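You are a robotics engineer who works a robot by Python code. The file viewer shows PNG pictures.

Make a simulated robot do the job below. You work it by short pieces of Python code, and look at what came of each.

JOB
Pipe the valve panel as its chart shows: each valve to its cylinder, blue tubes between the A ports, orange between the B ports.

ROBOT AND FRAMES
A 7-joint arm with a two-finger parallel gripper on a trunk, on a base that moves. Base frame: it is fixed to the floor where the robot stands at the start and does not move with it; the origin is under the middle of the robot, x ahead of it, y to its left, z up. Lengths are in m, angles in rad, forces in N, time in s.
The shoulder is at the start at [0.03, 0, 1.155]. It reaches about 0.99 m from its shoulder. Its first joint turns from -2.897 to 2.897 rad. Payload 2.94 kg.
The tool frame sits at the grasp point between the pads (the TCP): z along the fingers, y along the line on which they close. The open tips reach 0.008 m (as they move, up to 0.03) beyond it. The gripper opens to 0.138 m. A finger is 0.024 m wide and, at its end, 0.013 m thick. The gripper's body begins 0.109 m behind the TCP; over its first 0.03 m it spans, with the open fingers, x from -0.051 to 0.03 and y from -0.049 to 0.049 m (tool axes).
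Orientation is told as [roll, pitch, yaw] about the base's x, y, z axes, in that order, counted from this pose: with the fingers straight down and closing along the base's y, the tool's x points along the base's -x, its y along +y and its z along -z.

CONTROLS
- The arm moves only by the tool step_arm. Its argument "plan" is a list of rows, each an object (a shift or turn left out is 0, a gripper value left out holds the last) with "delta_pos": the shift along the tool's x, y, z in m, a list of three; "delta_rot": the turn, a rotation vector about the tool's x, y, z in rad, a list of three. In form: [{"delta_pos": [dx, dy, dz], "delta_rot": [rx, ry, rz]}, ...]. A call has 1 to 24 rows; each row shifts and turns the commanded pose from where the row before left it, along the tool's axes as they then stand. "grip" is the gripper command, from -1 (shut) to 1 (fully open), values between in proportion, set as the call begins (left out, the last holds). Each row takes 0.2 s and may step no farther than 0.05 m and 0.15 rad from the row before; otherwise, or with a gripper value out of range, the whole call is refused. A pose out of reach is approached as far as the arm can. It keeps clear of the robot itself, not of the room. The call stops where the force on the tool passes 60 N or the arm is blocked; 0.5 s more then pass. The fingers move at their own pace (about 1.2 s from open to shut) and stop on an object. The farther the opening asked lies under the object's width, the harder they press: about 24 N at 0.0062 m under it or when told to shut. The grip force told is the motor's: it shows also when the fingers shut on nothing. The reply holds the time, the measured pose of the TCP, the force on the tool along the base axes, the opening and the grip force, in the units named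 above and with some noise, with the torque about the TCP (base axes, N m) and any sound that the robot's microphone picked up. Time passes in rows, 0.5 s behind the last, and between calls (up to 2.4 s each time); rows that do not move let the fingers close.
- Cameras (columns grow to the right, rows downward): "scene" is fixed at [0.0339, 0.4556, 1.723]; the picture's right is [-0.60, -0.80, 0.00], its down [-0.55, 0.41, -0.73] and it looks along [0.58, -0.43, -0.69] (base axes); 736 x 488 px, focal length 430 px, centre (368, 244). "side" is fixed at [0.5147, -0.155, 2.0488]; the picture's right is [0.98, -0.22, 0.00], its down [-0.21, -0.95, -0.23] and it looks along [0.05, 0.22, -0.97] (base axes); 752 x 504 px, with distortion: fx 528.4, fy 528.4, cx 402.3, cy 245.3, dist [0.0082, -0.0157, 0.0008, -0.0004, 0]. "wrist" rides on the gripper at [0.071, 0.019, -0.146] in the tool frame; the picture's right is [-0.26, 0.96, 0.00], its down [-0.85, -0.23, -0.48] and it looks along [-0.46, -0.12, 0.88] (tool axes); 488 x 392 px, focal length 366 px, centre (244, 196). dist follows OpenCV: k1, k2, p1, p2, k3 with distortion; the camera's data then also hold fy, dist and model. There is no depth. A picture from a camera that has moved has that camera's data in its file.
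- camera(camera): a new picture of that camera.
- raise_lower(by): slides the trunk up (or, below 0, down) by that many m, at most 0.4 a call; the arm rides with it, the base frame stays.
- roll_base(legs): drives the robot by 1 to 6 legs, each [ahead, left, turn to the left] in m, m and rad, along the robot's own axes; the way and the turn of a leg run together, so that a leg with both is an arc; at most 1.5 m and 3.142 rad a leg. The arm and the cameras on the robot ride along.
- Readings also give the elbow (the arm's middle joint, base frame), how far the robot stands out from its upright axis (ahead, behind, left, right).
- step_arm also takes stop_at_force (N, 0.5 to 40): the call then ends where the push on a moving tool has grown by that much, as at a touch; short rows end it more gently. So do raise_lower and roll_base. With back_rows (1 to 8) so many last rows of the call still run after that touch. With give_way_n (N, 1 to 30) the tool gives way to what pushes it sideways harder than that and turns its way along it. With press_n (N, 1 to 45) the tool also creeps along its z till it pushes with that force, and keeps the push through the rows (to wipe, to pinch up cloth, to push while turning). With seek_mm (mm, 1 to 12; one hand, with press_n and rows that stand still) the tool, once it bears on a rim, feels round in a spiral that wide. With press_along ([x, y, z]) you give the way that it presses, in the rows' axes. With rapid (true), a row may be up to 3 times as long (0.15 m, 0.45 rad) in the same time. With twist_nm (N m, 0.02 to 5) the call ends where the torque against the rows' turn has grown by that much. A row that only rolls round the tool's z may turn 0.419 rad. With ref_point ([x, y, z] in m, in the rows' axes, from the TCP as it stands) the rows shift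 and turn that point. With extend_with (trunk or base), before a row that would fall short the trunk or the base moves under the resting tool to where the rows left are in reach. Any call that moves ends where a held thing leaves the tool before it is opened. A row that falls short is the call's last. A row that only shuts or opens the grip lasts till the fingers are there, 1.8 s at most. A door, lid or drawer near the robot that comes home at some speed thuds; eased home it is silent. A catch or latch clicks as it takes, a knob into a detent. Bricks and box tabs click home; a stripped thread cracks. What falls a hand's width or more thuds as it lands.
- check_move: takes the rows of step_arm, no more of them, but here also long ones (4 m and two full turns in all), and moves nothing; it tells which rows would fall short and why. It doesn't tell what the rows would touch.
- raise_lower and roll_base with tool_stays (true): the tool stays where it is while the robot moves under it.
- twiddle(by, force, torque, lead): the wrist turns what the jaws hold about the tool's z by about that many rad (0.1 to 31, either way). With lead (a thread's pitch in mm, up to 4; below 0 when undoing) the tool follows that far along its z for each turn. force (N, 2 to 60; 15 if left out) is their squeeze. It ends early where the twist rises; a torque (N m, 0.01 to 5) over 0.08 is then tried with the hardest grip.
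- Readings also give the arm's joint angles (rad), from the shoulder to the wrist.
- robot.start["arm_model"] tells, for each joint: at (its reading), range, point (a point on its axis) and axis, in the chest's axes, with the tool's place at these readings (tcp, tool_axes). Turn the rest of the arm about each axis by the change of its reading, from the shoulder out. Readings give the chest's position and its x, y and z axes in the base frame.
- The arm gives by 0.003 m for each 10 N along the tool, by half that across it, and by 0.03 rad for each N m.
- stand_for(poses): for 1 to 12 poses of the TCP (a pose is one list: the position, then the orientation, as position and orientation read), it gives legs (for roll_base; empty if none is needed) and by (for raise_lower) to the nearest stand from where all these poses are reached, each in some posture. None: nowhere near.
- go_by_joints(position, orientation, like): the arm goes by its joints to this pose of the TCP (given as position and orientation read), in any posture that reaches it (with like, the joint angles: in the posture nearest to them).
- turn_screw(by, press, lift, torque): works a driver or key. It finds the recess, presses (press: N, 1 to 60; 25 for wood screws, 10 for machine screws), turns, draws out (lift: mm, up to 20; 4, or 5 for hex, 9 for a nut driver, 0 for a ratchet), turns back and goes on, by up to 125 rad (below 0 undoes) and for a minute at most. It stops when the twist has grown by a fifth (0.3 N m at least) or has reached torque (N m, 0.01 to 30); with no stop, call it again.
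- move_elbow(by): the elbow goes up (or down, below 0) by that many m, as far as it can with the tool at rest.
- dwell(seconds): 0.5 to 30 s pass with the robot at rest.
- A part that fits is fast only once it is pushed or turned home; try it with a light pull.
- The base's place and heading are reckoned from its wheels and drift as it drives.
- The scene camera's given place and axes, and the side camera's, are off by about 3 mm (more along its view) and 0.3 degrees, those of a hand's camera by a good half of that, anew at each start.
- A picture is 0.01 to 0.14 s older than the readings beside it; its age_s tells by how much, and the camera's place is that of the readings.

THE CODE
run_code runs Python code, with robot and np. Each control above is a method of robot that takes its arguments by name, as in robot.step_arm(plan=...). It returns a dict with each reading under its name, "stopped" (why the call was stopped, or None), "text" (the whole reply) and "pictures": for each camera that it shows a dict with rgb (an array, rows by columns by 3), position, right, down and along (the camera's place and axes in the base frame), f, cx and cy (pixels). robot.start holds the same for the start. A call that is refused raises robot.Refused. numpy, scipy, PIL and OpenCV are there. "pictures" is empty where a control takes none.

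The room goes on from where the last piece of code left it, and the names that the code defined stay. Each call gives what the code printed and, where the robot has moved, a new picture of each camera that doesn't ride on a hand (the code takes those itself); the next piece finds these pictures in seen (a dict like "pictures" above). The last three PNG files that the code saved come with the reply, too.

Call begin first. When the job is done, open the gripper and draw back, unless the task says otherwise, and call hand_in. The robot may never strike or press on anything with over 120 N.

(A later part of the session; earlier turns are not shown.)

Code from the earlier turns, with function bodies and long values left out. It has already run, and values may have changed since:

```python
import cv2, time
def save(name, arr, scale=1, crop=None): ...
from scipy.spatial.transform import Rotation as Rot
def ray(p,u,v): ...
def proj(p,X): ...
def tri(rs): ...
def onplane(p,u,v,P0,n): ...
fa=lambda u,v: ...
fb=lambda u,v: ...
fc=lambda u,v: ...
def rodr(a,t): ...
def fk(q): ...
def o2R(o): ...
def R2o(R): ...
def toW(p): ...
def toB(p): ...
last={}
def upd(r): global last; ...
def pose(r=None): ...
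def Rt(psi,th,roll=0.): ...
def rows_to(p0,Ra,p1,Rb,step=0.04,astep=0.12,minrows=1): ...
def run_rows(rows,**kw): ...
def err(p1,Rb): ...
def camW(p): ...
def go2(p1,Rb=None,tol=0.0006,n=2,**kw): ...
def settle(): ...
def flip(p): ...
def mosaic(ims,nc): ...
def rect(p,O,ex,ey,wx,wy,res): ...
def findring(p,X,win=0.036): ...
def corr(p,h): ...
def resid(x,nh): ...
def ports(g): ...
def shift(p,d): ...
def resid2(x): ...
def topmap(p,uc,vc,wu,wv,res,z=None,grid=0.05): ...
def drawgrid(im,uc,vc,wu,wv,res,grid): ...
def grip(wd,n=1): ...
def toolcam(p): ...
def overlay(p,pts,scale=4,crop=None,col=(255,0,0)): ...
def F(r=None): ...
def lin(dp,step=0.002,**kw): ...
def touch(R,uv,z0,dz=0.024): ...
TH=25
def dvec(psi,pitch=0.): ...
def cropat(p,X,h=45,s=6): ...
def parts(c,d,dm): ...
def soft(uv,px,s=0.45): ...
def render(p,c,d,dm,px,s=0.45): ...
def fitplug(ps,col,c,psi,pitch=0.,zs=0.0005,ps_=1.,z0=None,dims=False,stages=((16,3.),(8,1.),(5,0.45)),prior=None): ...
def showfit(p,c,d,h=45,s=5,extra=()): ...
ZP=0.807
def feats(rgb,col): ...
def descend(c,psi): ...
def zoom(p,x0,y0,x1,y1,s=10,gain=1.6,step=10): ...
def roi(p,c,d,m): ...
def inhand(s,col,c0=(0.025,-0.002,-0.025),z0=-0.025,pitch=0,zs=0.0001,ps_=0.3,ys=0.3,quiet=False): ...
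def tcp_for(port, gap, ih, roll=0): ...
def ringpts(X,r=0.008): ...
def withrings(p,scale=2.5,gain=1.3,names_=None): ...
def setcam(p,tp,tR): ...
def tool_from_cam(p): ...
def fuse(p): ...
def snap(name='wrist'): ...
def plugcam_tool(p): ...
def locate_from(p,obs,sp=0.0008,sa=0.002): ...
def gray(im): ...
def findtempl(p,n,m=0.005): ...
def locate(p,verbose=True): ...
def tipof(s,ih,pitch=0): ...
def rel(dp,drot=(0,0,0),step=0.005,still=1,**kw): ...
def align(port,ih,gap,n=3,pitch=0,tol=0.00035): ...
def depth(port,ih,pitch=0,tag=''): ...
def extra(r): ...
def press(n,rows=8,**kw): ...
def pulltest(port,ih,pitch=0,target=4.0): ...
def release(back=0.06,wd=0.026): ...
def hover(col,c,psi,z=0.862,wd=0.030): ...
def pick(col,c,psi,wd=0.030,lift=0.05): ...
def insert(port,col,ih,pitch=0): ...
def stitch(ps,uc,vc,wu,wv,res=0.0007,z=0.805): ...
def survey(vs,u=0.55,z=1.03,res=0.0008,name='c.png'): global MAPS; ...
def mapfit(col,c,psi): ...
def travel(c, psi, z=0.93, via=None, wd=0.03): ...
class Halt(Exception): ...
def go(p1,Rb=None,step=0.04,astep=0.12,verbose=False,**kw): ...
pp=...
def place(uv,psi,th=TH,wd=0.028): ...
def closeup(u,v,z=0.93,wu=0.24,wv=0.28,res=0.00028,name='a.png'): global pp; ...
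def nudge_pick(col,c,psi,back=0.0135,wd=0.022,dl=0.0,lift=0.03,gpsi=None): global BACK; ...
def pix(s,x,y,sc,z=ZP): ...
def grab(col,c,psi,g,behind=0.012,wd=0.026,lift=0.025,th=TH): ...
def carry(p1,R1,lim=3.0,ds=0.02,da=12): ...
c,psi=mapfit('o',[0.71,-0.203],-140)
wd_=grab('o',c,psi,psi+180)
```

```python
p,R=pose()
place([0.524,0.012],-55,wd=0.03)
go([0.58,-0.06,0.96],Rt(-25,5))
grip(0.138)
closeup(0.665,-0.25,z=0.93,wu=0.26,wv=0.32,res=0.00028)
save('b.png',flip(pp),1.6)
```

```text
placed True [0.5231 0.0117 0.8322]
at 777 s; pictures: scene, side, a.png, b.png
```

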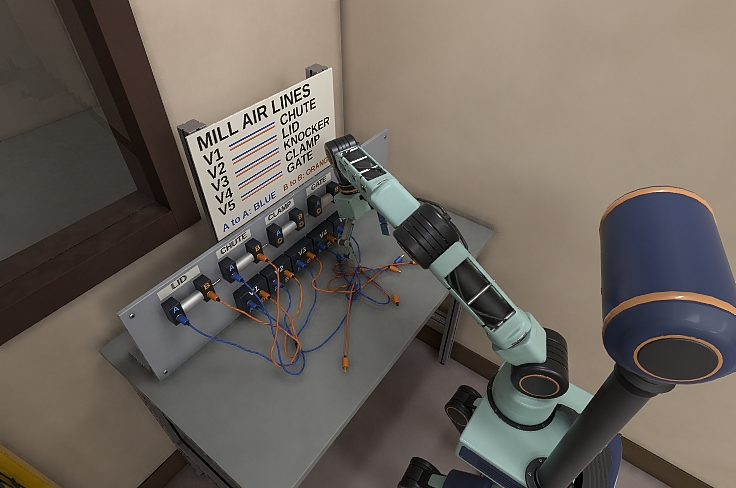

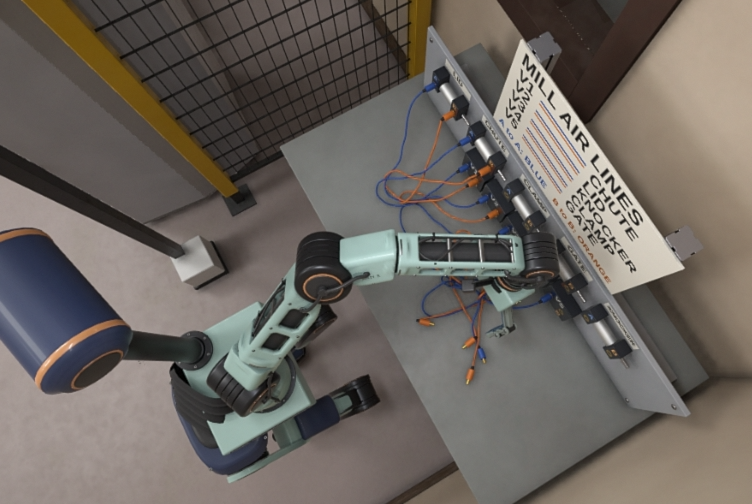

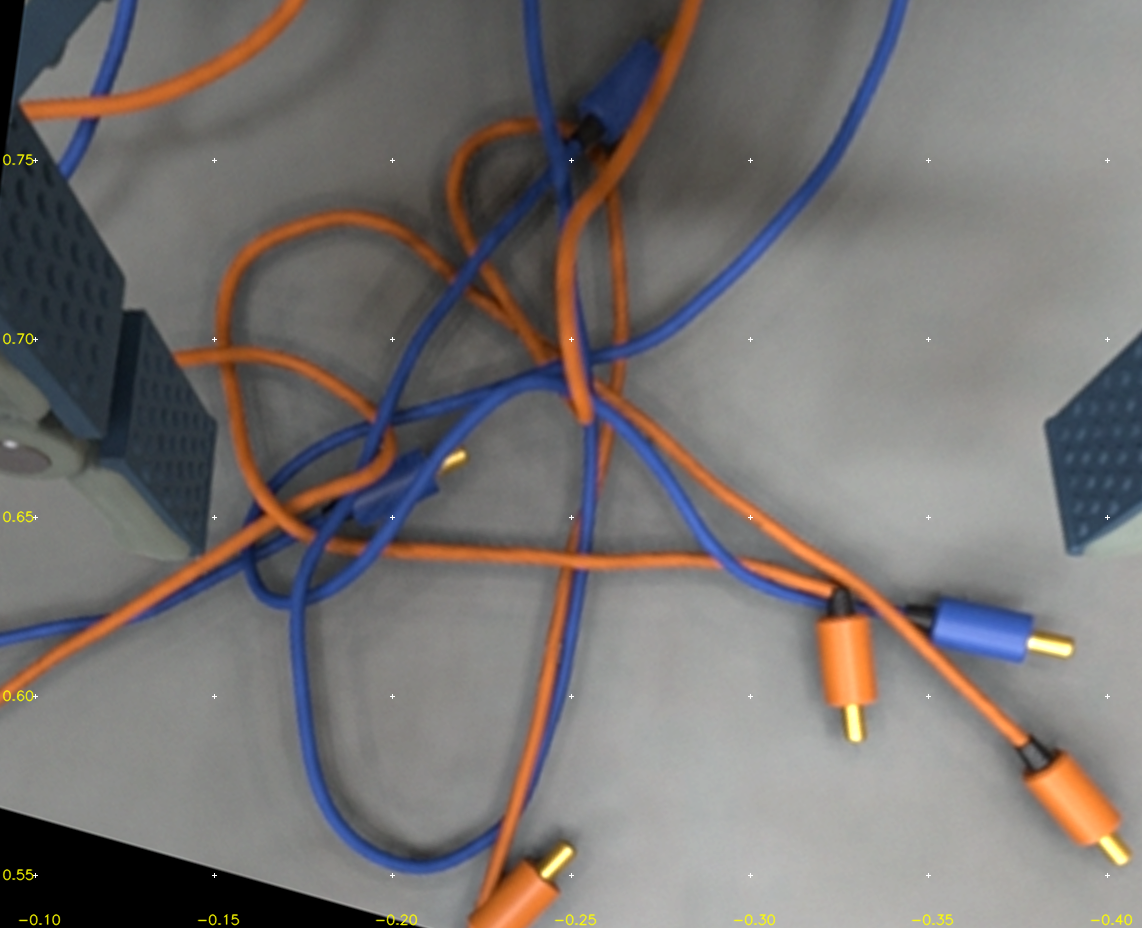

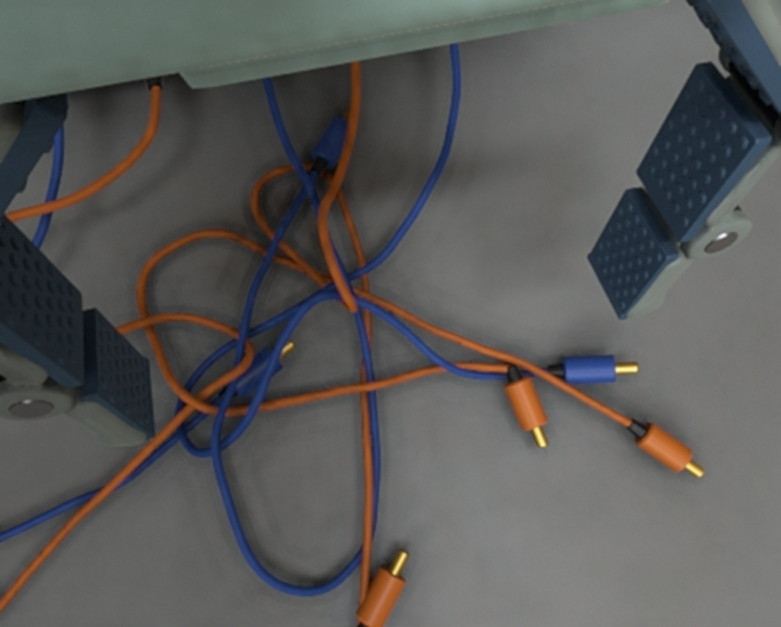

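```python
def grabtube(uv,psi,wd=0.016,th=0,lift=0.012):
    R=Rt(psi,th);grip(wd)
    go([uv[0],uv[1],0.88],R,astep=0.08,step=0.02)
    go2([uv[0],uv[1],0.843],R,step=0.008,tol=0.001,n=1)
    r=lin([0,0,-0.02],0.001,stop_at_force=2.5);s=snap();print(' down',bool(r['stopped']),s['tp'])
    im1=flip(s)[130:330,140:360]
    grip(0.0,2);rel([0,0,lift],step=0.006);s=snap();print('w',last['grip_width'],F())
    save('a.png',np.hstack([im1,flip(s)[130:330,140:360]]),2)
    return last['grip_width']
def sideshot(): return cv2.resize(snap('side')['rgb'][220:400,380:580],None,fx=3,fy=3,interpolation=cv2.INTER_CUBIC)
def carry(p1,R1,lim=3.0,ds=0.02,da=12):
    p0,Ra=pose();p1=np.array(p1,float);rv=Rot.from_matrix(Ra.T@R1).as_rotvec()
    n=int(max(1,np.ceil(np.linalg.norm(p1-p0)/ds),np.ceil(np.degrees(np.linalg.norm(rv))/da)));fs=[]
    for i in range(1,n+1):
        go(p0+(p1-p0)*i/n,Ra@Rot.from_rotvec(rv*i/n).as_matrix(),step=0.01,astep=0.08)
        f=np.linalg.norm(F())
        if f>lim*0.6: settle();f=np.linalg.norm(F())
        fs.append(round(float(f),1))
        if f>lim or last['grip_width']<0.0015:
            print('carry halted',fs,F(),pose()[0],last['grip_width']);return False
    print('carry',fs);return True
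go([0.61,-0.18,0.93],Rt(0,0),grip=-0.7)
wd_=grabtube([0.598,-0.1745],0)
if wd_>0.002:
    ok=carry([0.555,-0.10,0.875],Rt(-40,0),lim=3.5,ds=0.012)
    s=snap();save('b.png',flip(s),2)
```

```text
down True [ 0.5985 -0.1756  0.8282]
w 0.0017 [ 0.6323  0.0131 -0.1   ]
at 786 s; pictures: scene, side, a.png
```

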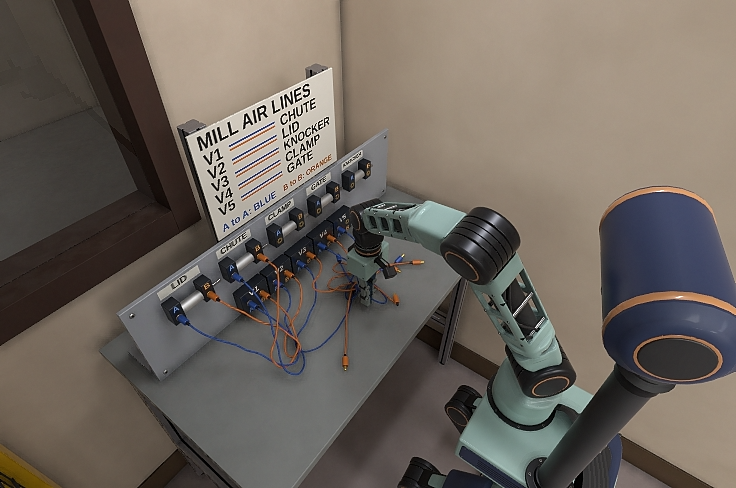

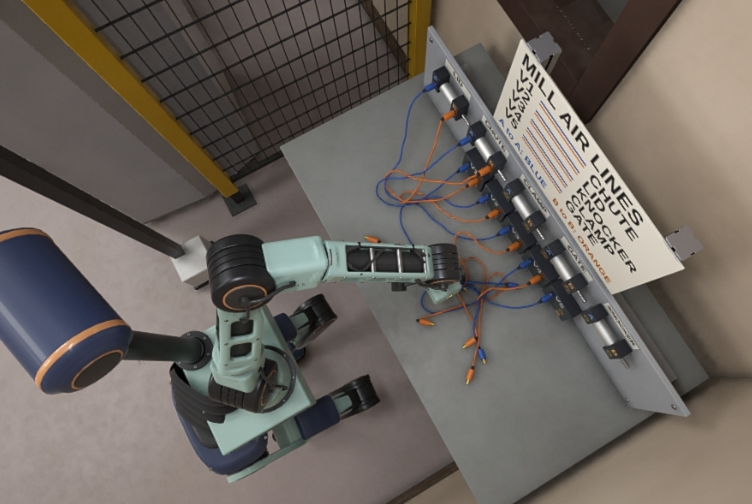

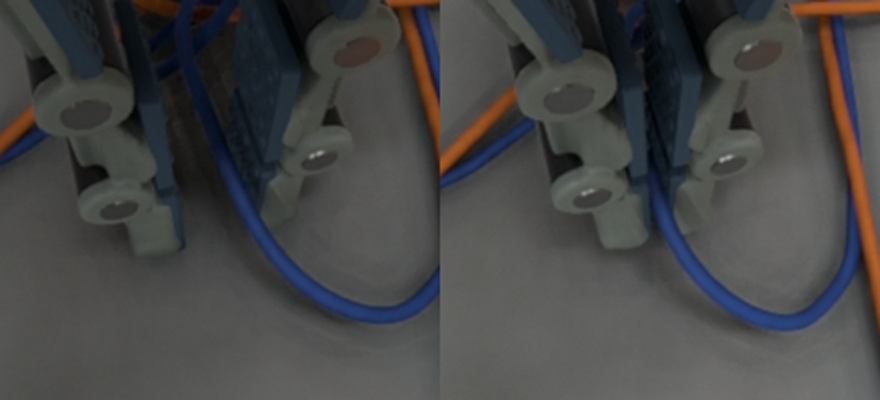

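```python
def carry(p1,R1,lim=3.0,ds=0.02,da=12):
    p0,Ra=pose();p1=np.array(p1,float);rv=Rot.from_matrix(Ra.T@R1).as_rotvec()
    n=int(max(1,np.ceil(np.linalg.norm(p1-p0)/ds),np.ceil(np.degrees(np.linalg.norm(rv))/da)));fs=[]
    for i in range(1,n+1):
        go(p0+(p1-p0)*i/n,Ra@Rot.from_rotvec(rv*i/n).as_matrix(),step=0.01,astep=0.08)
        f=np.linalg.norm(F())
        if f>lim*0.6: settle();f=np.linalg.norm(F())
        fs.append(round(float(f),1))
        if f>lim or last['grip_width']<0.0004:
            print('carry halted',fs,F(),pose()[0],last['grip_width']);return False
    print('carry',fs,last['grip_width']);return True
ok=carry([0.55,-0.125,0.90],Rt(-30,0),lim=3.5,ds=0.012)
s=snap();save('a.png',flip(s),1.6)
save('b.png',snap('scene')['rgb'][220:400,280:440],4)
```

```text
carry [1.4, 0.8, 0.9, 0.5, 1.5, 1.6, 1.3, 2.3] 0.0017
at 794 s; pictures: scene, side, a.png, b.png
```

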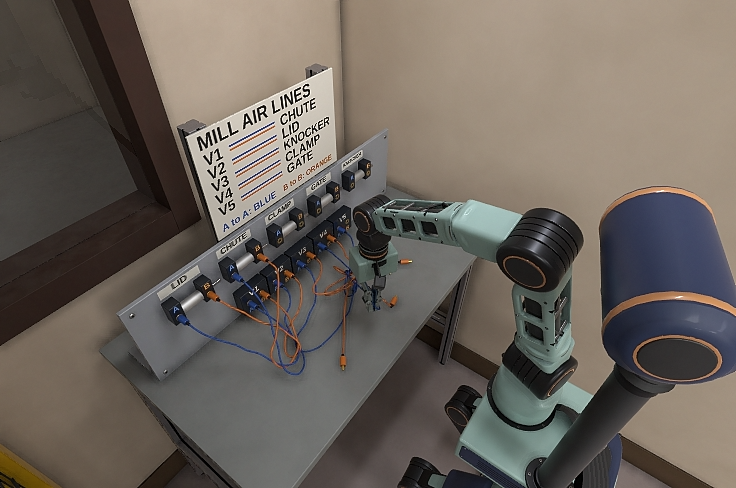

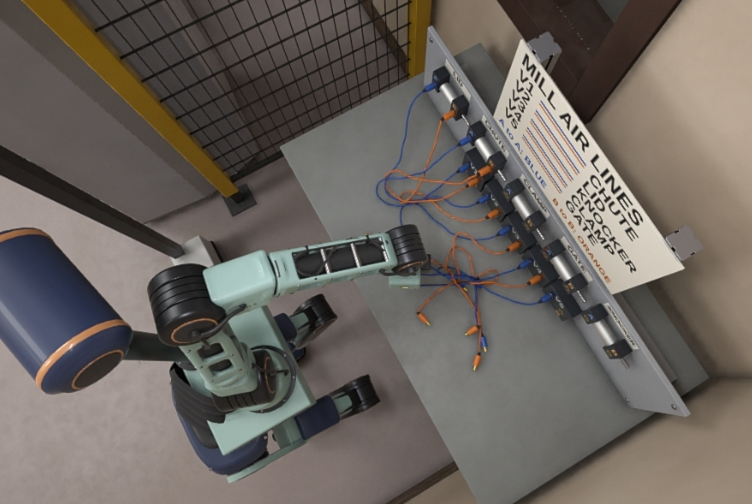

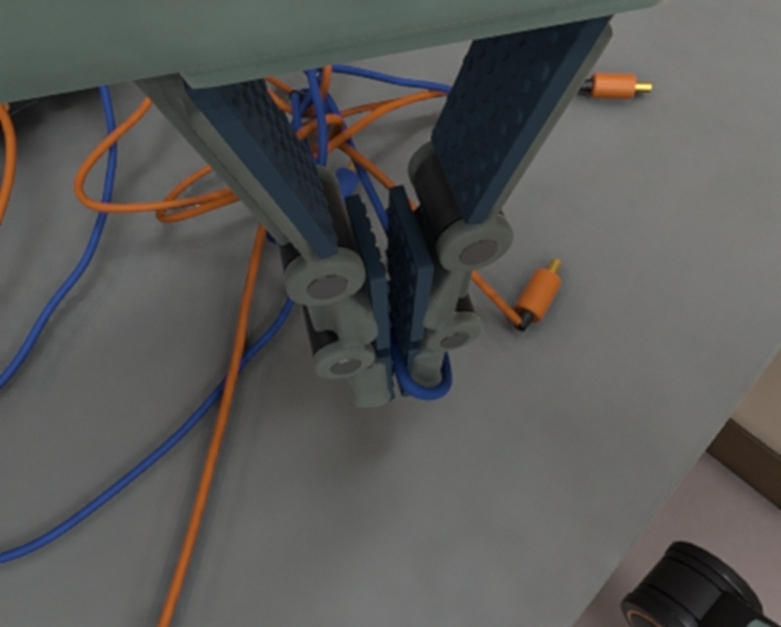

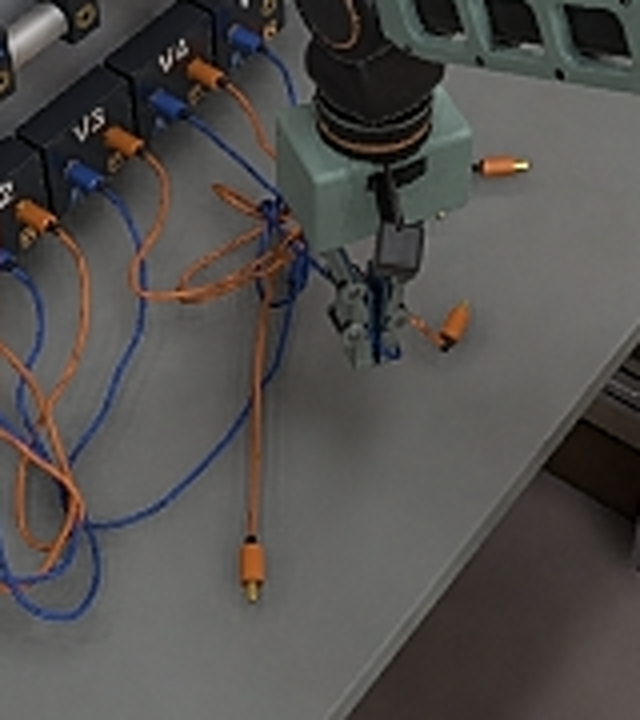

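```python
go([0.565,-0.135,0.838],Rt(-30,0),step=0.01)
grip(0.016);rel([0,0,0.07],step=0.012)
go([0.60,-0.2,0.95],Rt(-10,-10))
closeup(0.665,-0.23,z=0.93,wu=0.26,wv=0.32,res=0.00028)
```

```text
at 802 s; pictures: scene, side, a.png
```

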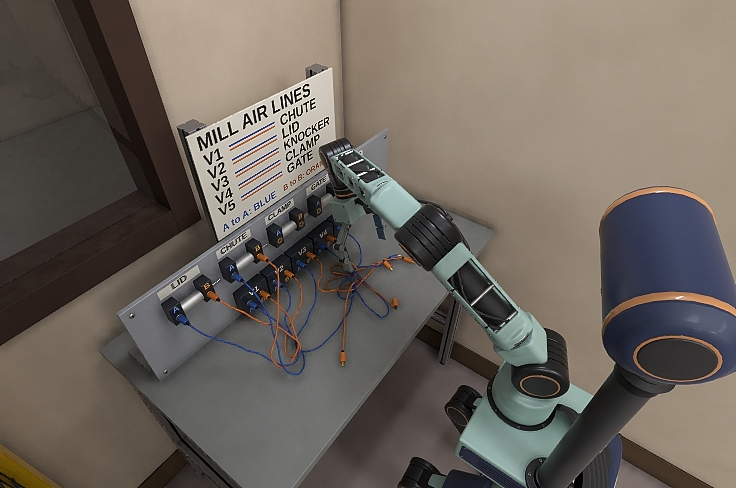

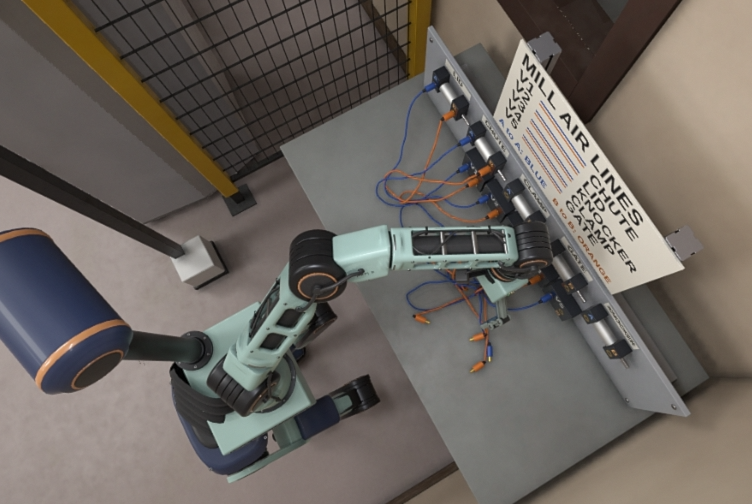

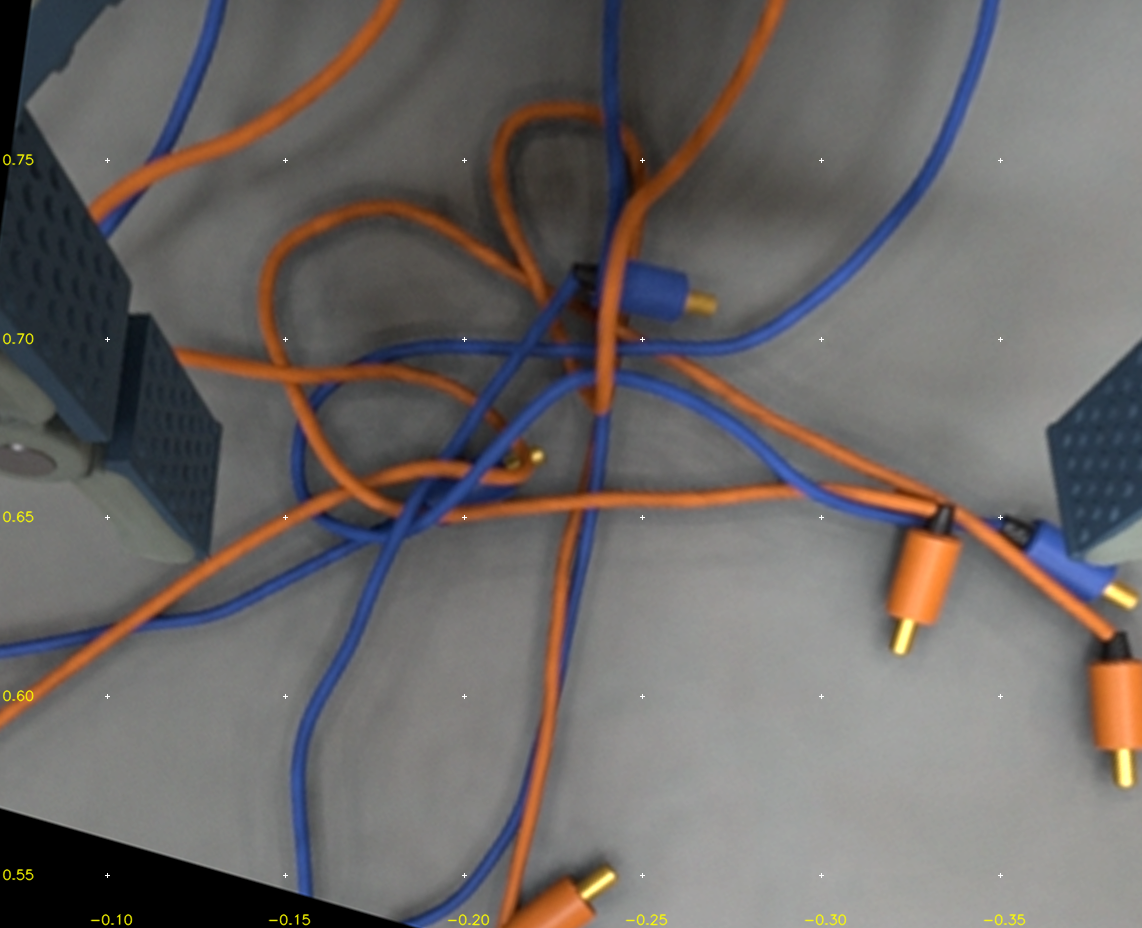

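```python
go([0.61,-0.165,0.92],Rt(-27,0),grip=-0.7)
wd_=grabtube([0.610,-0.164],-27)
if wd_>0.001:
    ok=carry([0.555,-0.125,0.85],Rt(-33,0),lim=3.5,ds=0.01)
    s=snap();i1=snap('scene')['rgb'][230:370,290:420]
    if ok: ok=carry([0.50,-0.085,0.85],Rt(-33,0),lim=3.5,ds=0.01)
    s2=snap();i2=snap('scene')['rgb'][230:370,290:420]
    save('a.png',np.hstack([flip(s),flip(s2)]),1.3)
    save('b.png',np.hstack([i1,i2]),4)
```

```text
down True [ 0.6093 -0.1651  0.8287]
w 0.0019 [ 0.   0.  -0.6]
carry [1.1, 0.7, 1.2, 1.1, 0.9, 0.7, 0.4] 0.0019
carry halted [0.6, 0.7, 0.7, 1.2, 1.9, 2.8, 5.5] [ 4.78   -2.7823 -0.23  ] [ 0.4999 -0.086   0.8516] 0.0019
at 824 s; pictures: scene, side, a.png, b.png
```

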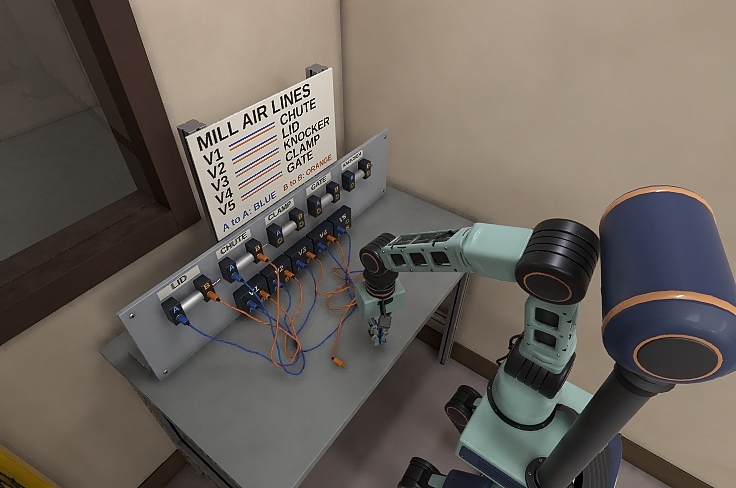

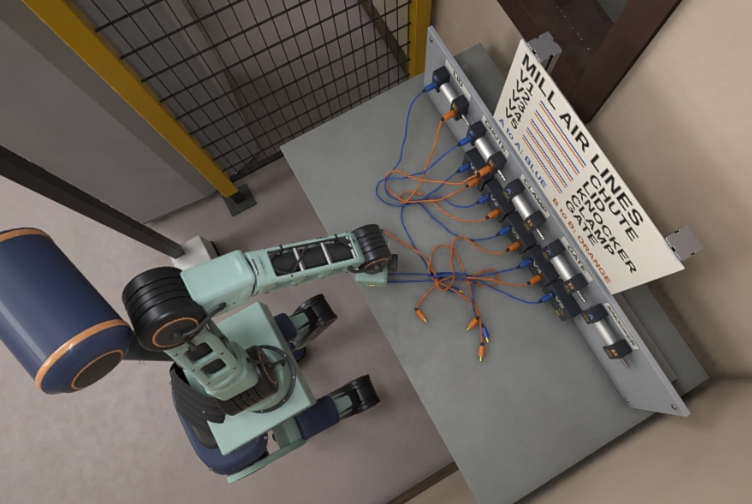

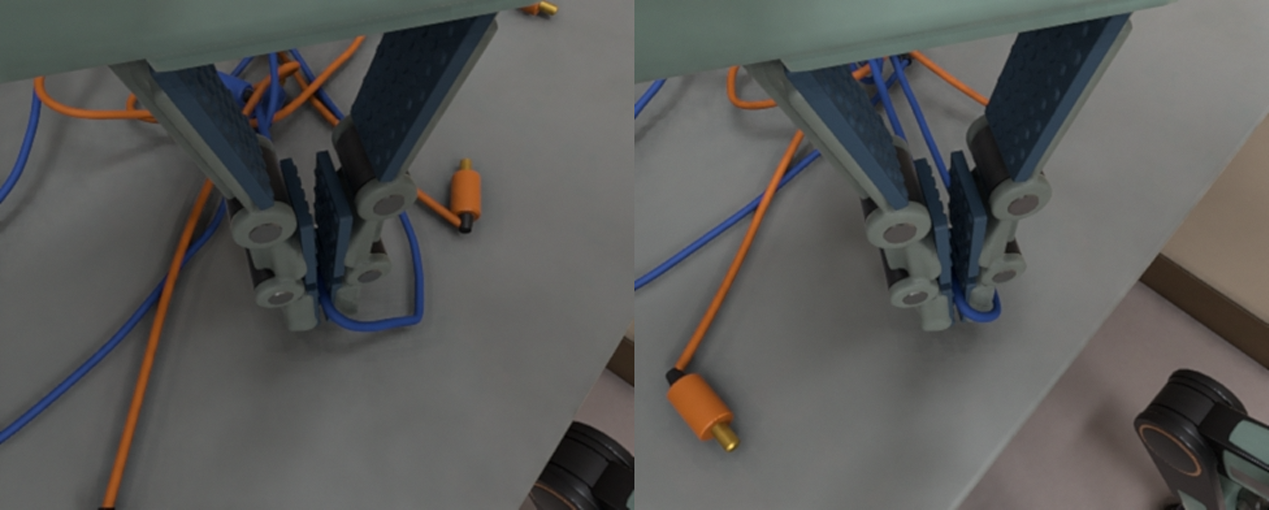

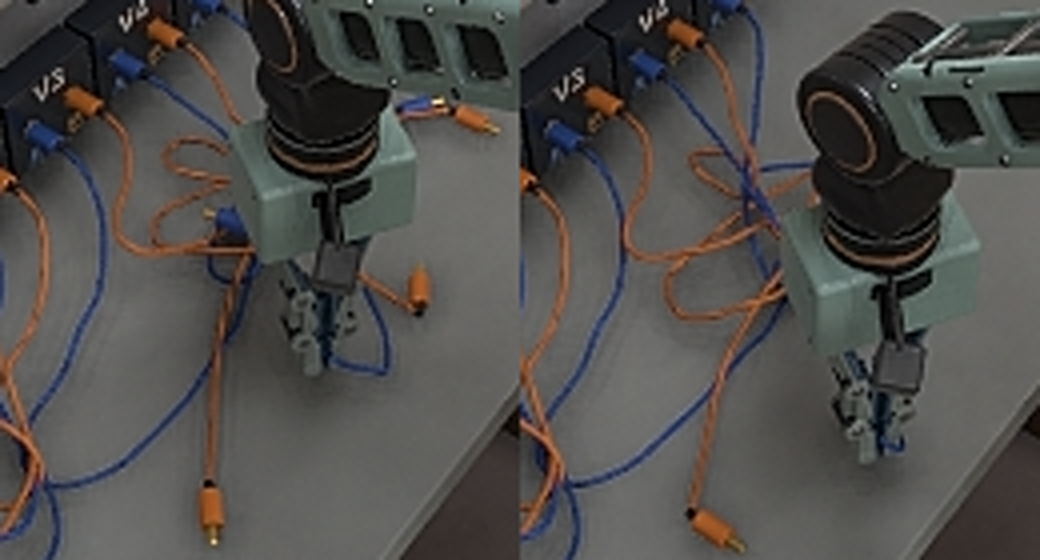

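```python
go([0.53,-0.105,0.836],Rt(-33,0),step=0.008);print(F())
grip(0.016);rel([0,0,0.07],step=0.012)
go([0.58,-0.18,0.95],Rt(-10,-10))
closeup(0.64,-0.21,z=0.93,wu=0.26,wv=0.32,res=0.00028)
go([0.60,-0.19,0.875],Rt(0,-5));settle();s=snap()
save('b.png',np.clip(flip(s)[100:330,110:370]*1.4,0,255).astype(np.uint8),3.5)
```

```text
[ 0.4578  0.8002 -0.5   ]
at 833 s; pictures: scene, side, a.png, b.png
```

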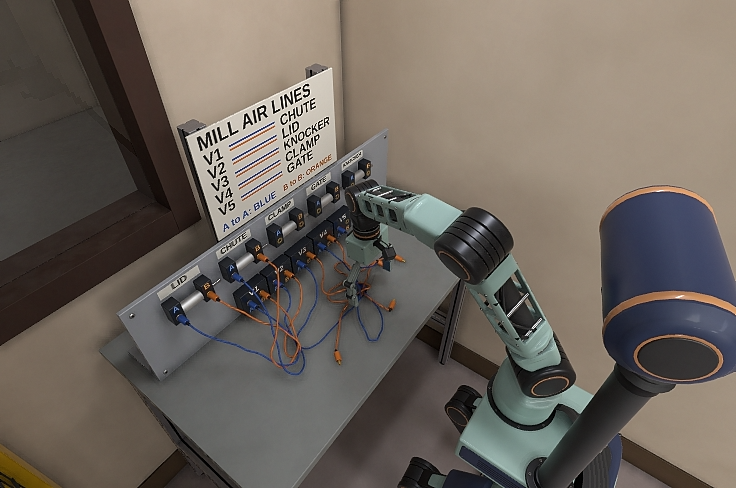

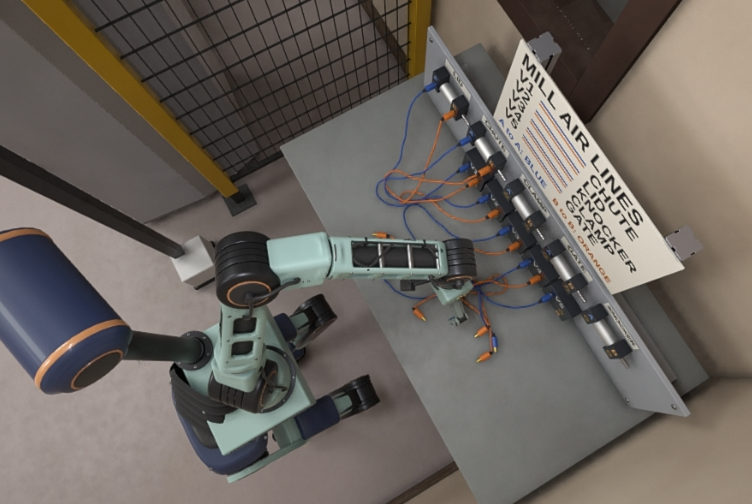

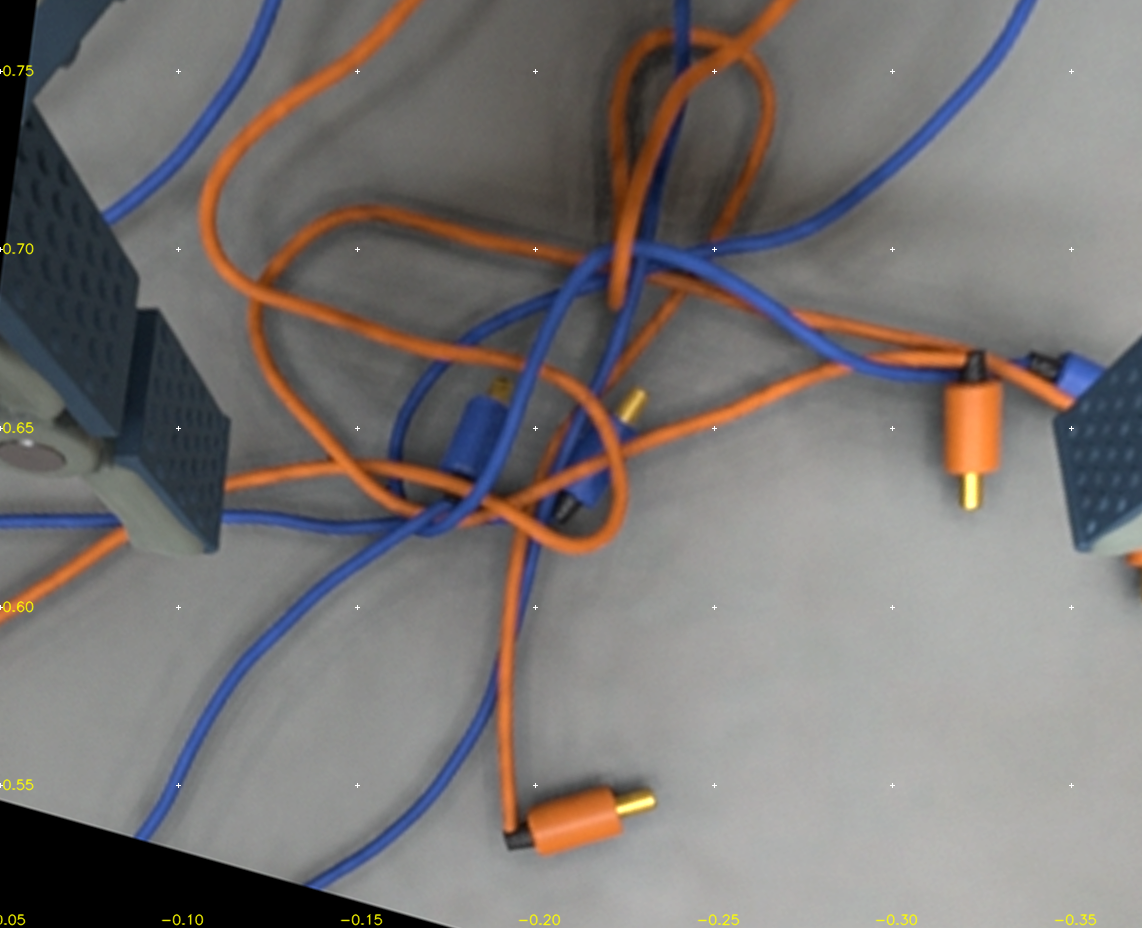

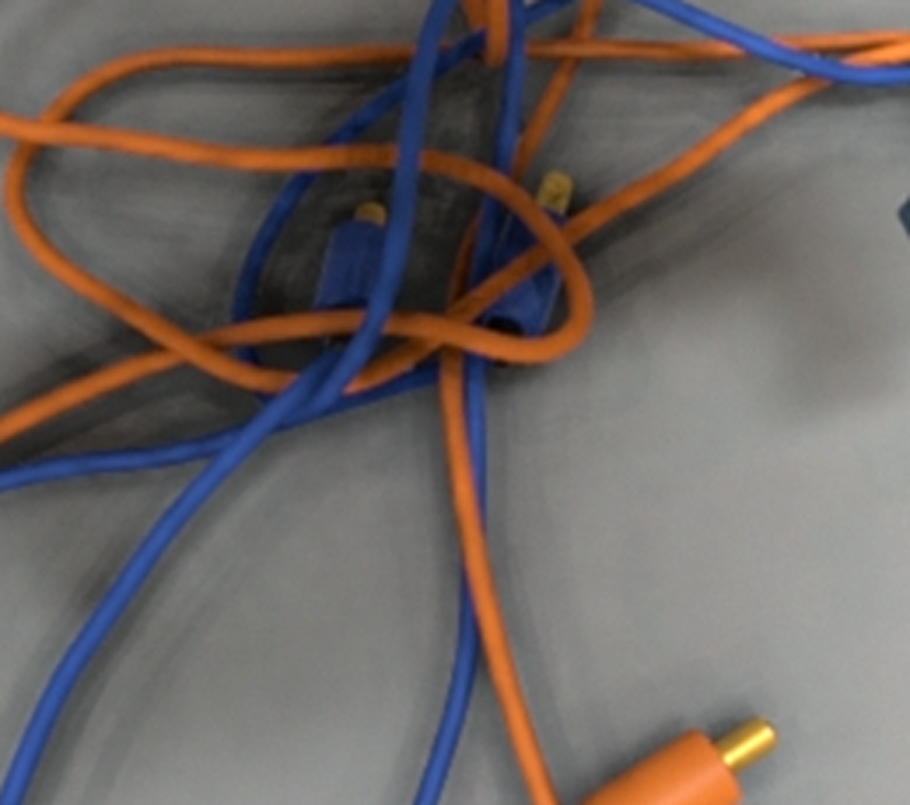

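```python
go([0.59,-0.125,0.92],Rt(-43,0),grip=-0.7)
wd_=grabtube([0.588,-0.1215],-43)
if wd_>0.001:
    ok=carry([0.55,-0.08,0.845],Rt(-45,0),lim=3.5,ds=0.01)
    s=snap();i1=snap('scene')['rgb'][240:380,290:420]
    if ok: ok=carry([0.51,-0.04,0.845],Rt(-45,0),lim=3.5,ds=0.008)
    s2=snap();i2=snap('scene')['rgb'][240:380,290:420]
    save('a.png',np.hstack([flip(s),flip(s2)]),1.3)
    save('b.png',np.hstack([i1,i2]),4)
```

```text
down True [ 0.5881 -0.1203  0.8279]
w 0.0024 [0.5303 0.3589 0.2   ]
carry [0.7, 0.8, 0.8, 1.8, 2.0, 1.5] 0.0024
carry [1.1, 1.4, 0.4, 1.2, 0.7, 1.3, 0.9, 1.6] 0.0024
at 854 s; pictures: scene, side, a.png, b.png
```

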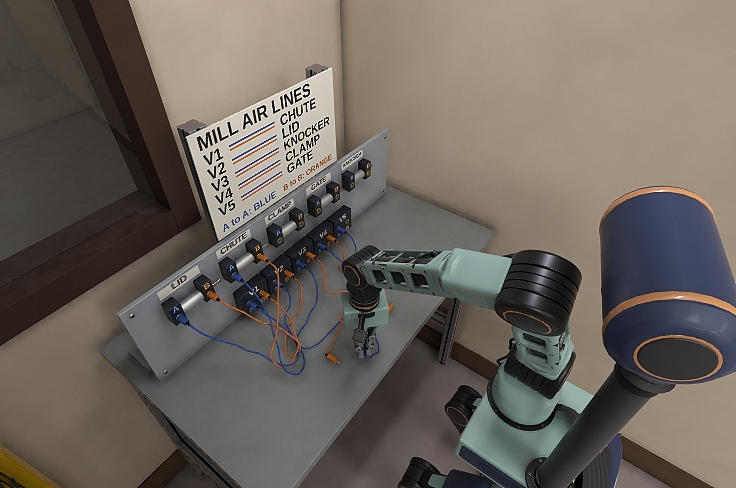

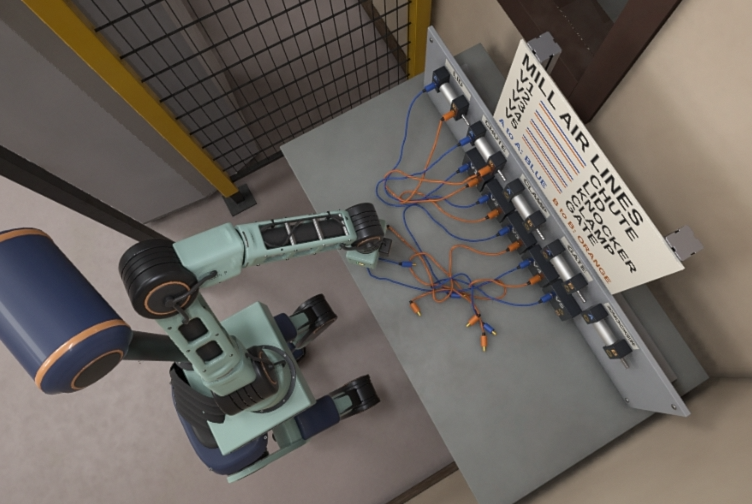

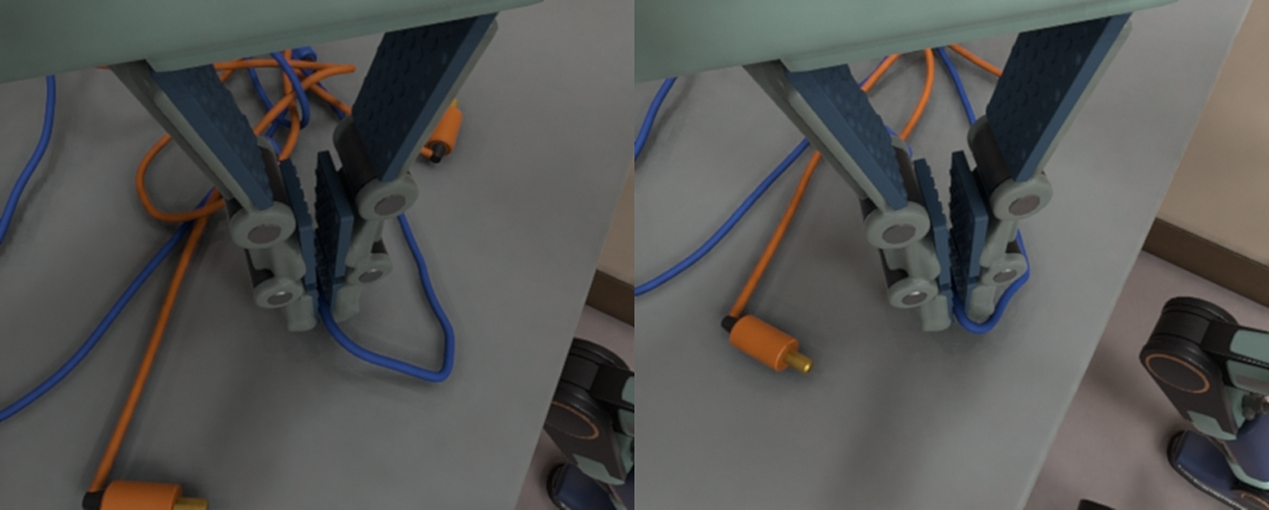

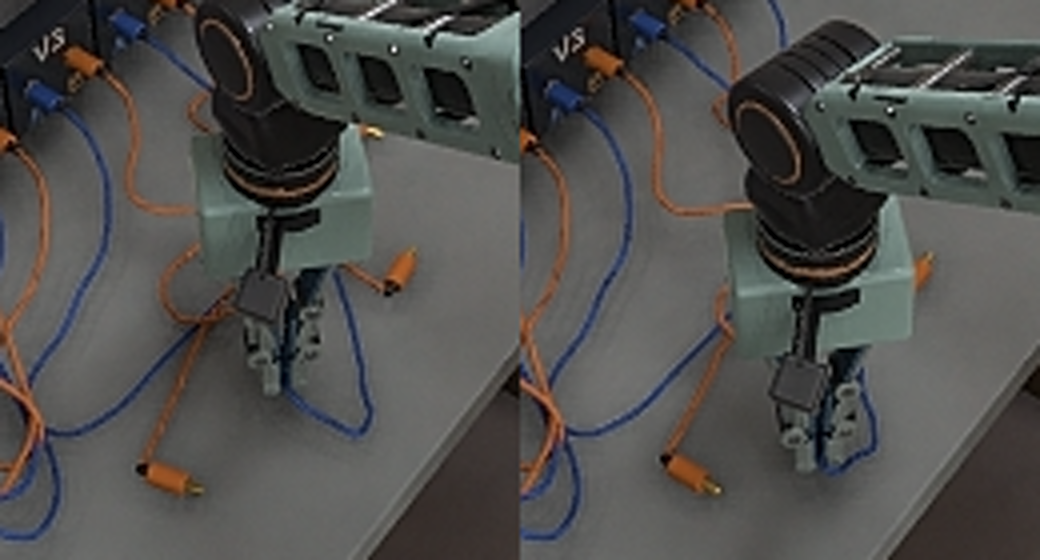

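```python
go([0.512,-0.045,0.834],Rt(-45,0),step=0.008);print(F())
grip(0.016);rel([0,0,0.07],step=0.012)
go([0.56,-0.12,0.97],Rt(-10,-10))
closeup(0.615,-0.18,z=0.97,wu=0.32,wv=0.46,res=0.00036)
```

```text
[ 0.3162  0.0066 -0.3   ]
at 863 s; pictures: scene, side, a.png
```

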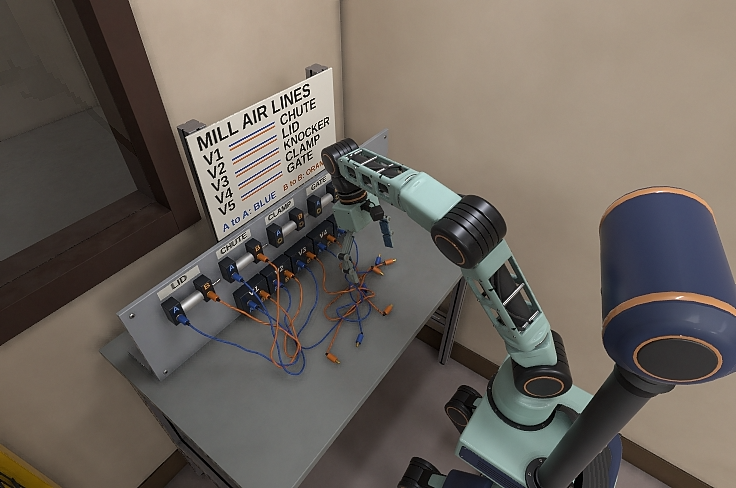

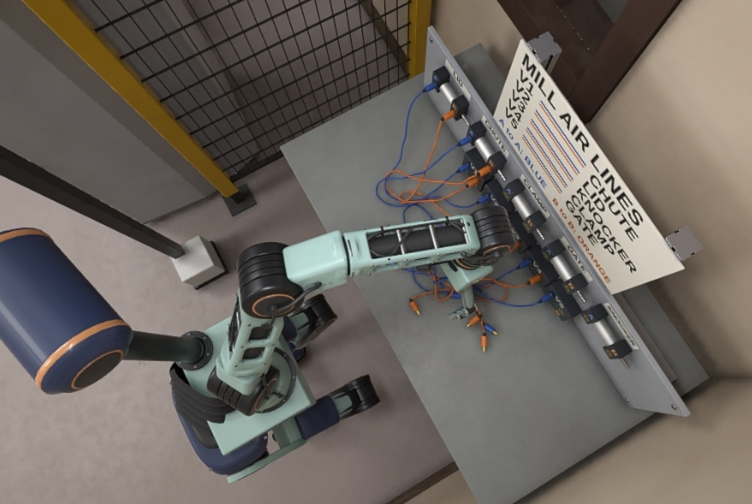

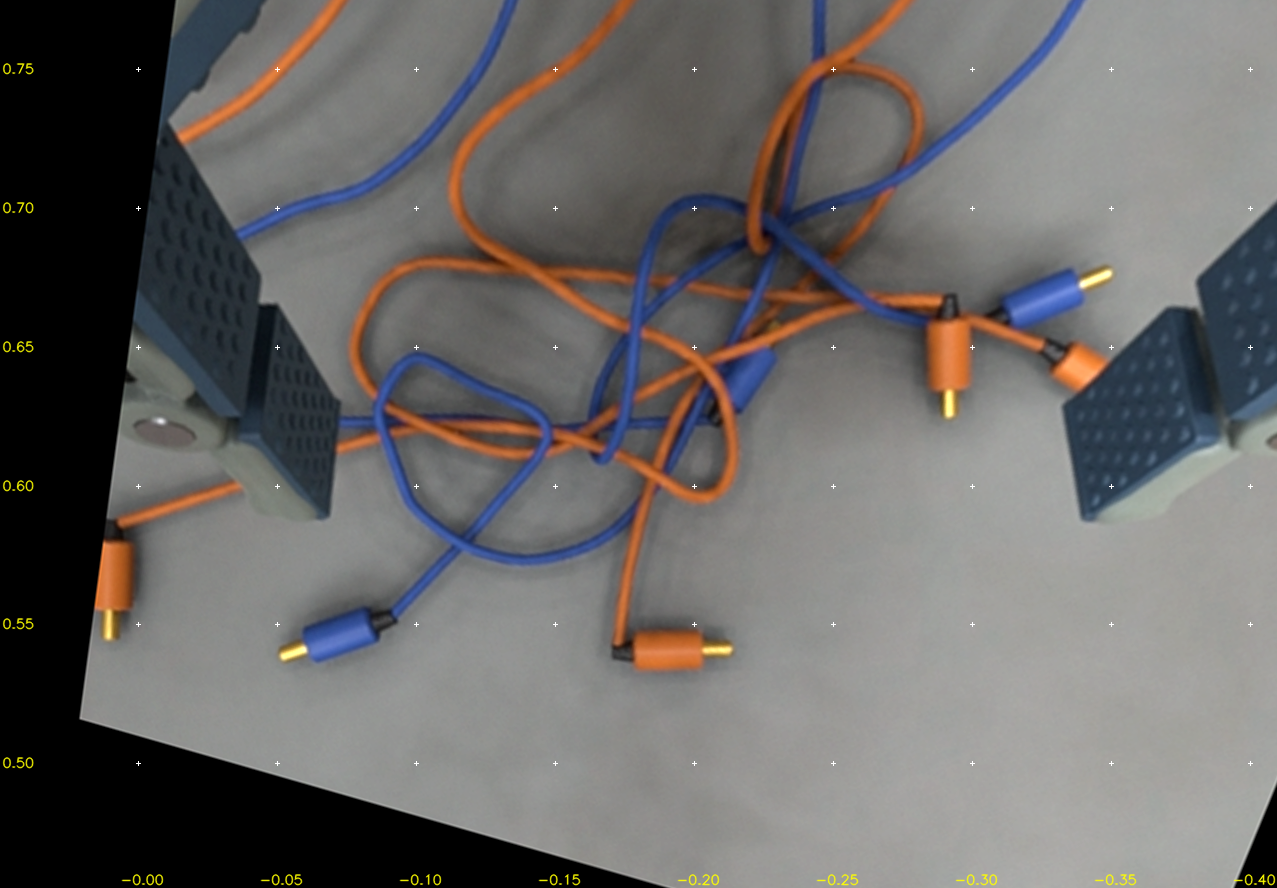

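```python
survey([-0.30],z=0.99,u=0.58,res=0.0007,name='c.png')
c,psi=mapfit('o',[0.635,-0.355],-115)
go([0.62,-0.33,0.95],Rt(-50,5),grip=-0.5)
go([0.64,-0.34,0.92],Rt(psi,TH))
wd_=grab('o',c,psi,psi,behind=0.003,wd=0.024)
if wd_>0.011:
    ok=carry([0.63,-0.47,0.856],Rt(-95,TH),lim=3.5,ds=0.015)
    save('b.png',snap('scene')['rgb'][220:380,290:460],4)
```

```text
mapfit [ 0.6332 -0.3506  0.8076] -122.4 -1.7 0.063
plug [ 0.6344 -0.35    0.8072] -122.52965407237328 -0.26786228940424395 0.043938835924240104
 down True [ 0.6438 -0.3391  0.8311]
w 0.0134 [-0.8365  0.6785  0.    ]
carry [1.2, 1.8, 0.3, 1.1, 0.6, 1.5, 0.4, 0.5, 1.9] 0.0134
at 888 s; pictures: scene, side, c.png, a.png, b.png
```

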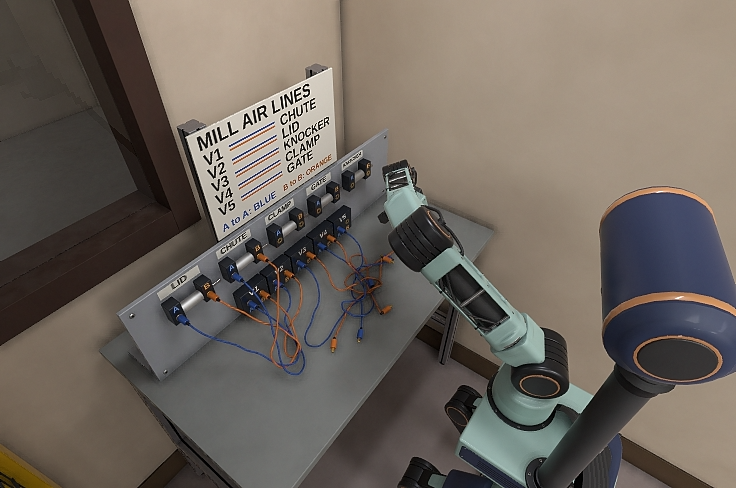

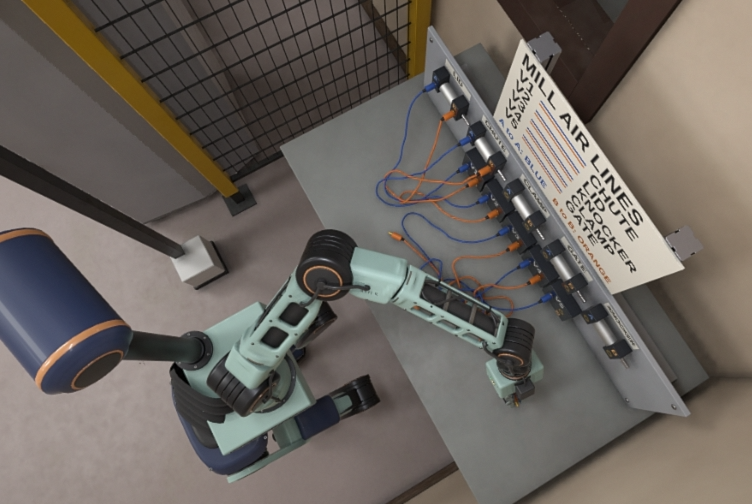

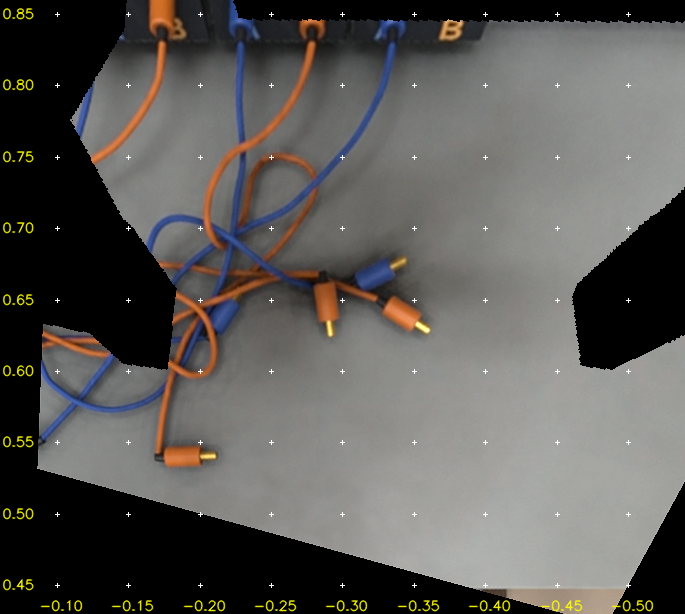

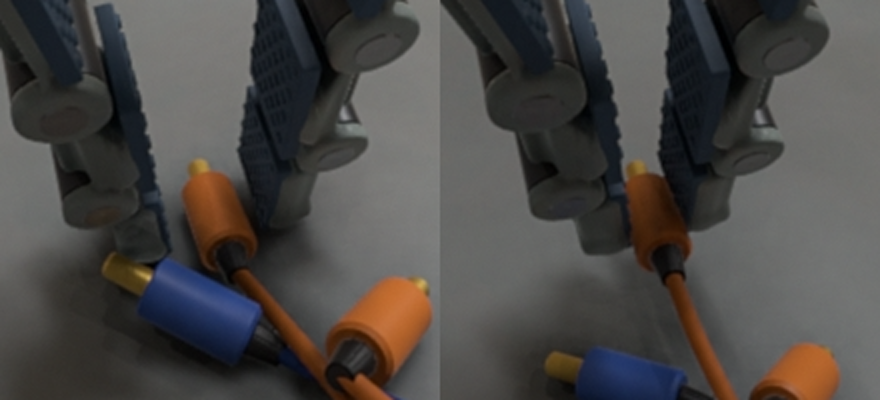

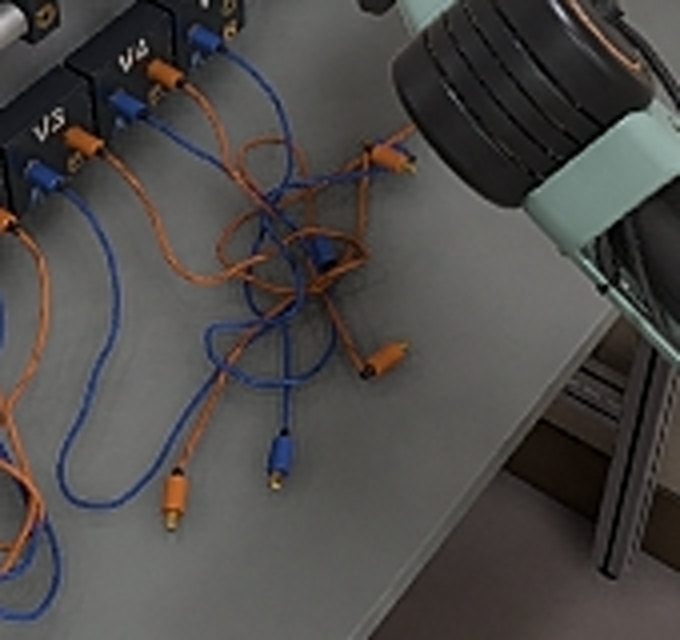

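```python
place([0.635,-0.462],-95,wd=0.03)
go([0.62,-0.44,0.96],Rt(-45,5))
survey([-0.42,-0.27,-0.12],z=1.0,u=0.58,res=0.00055)
```

```text
placed True [ 0.6345 -0.4622  0.8329]
at 904 s; pictures: scene, side, c.png
```

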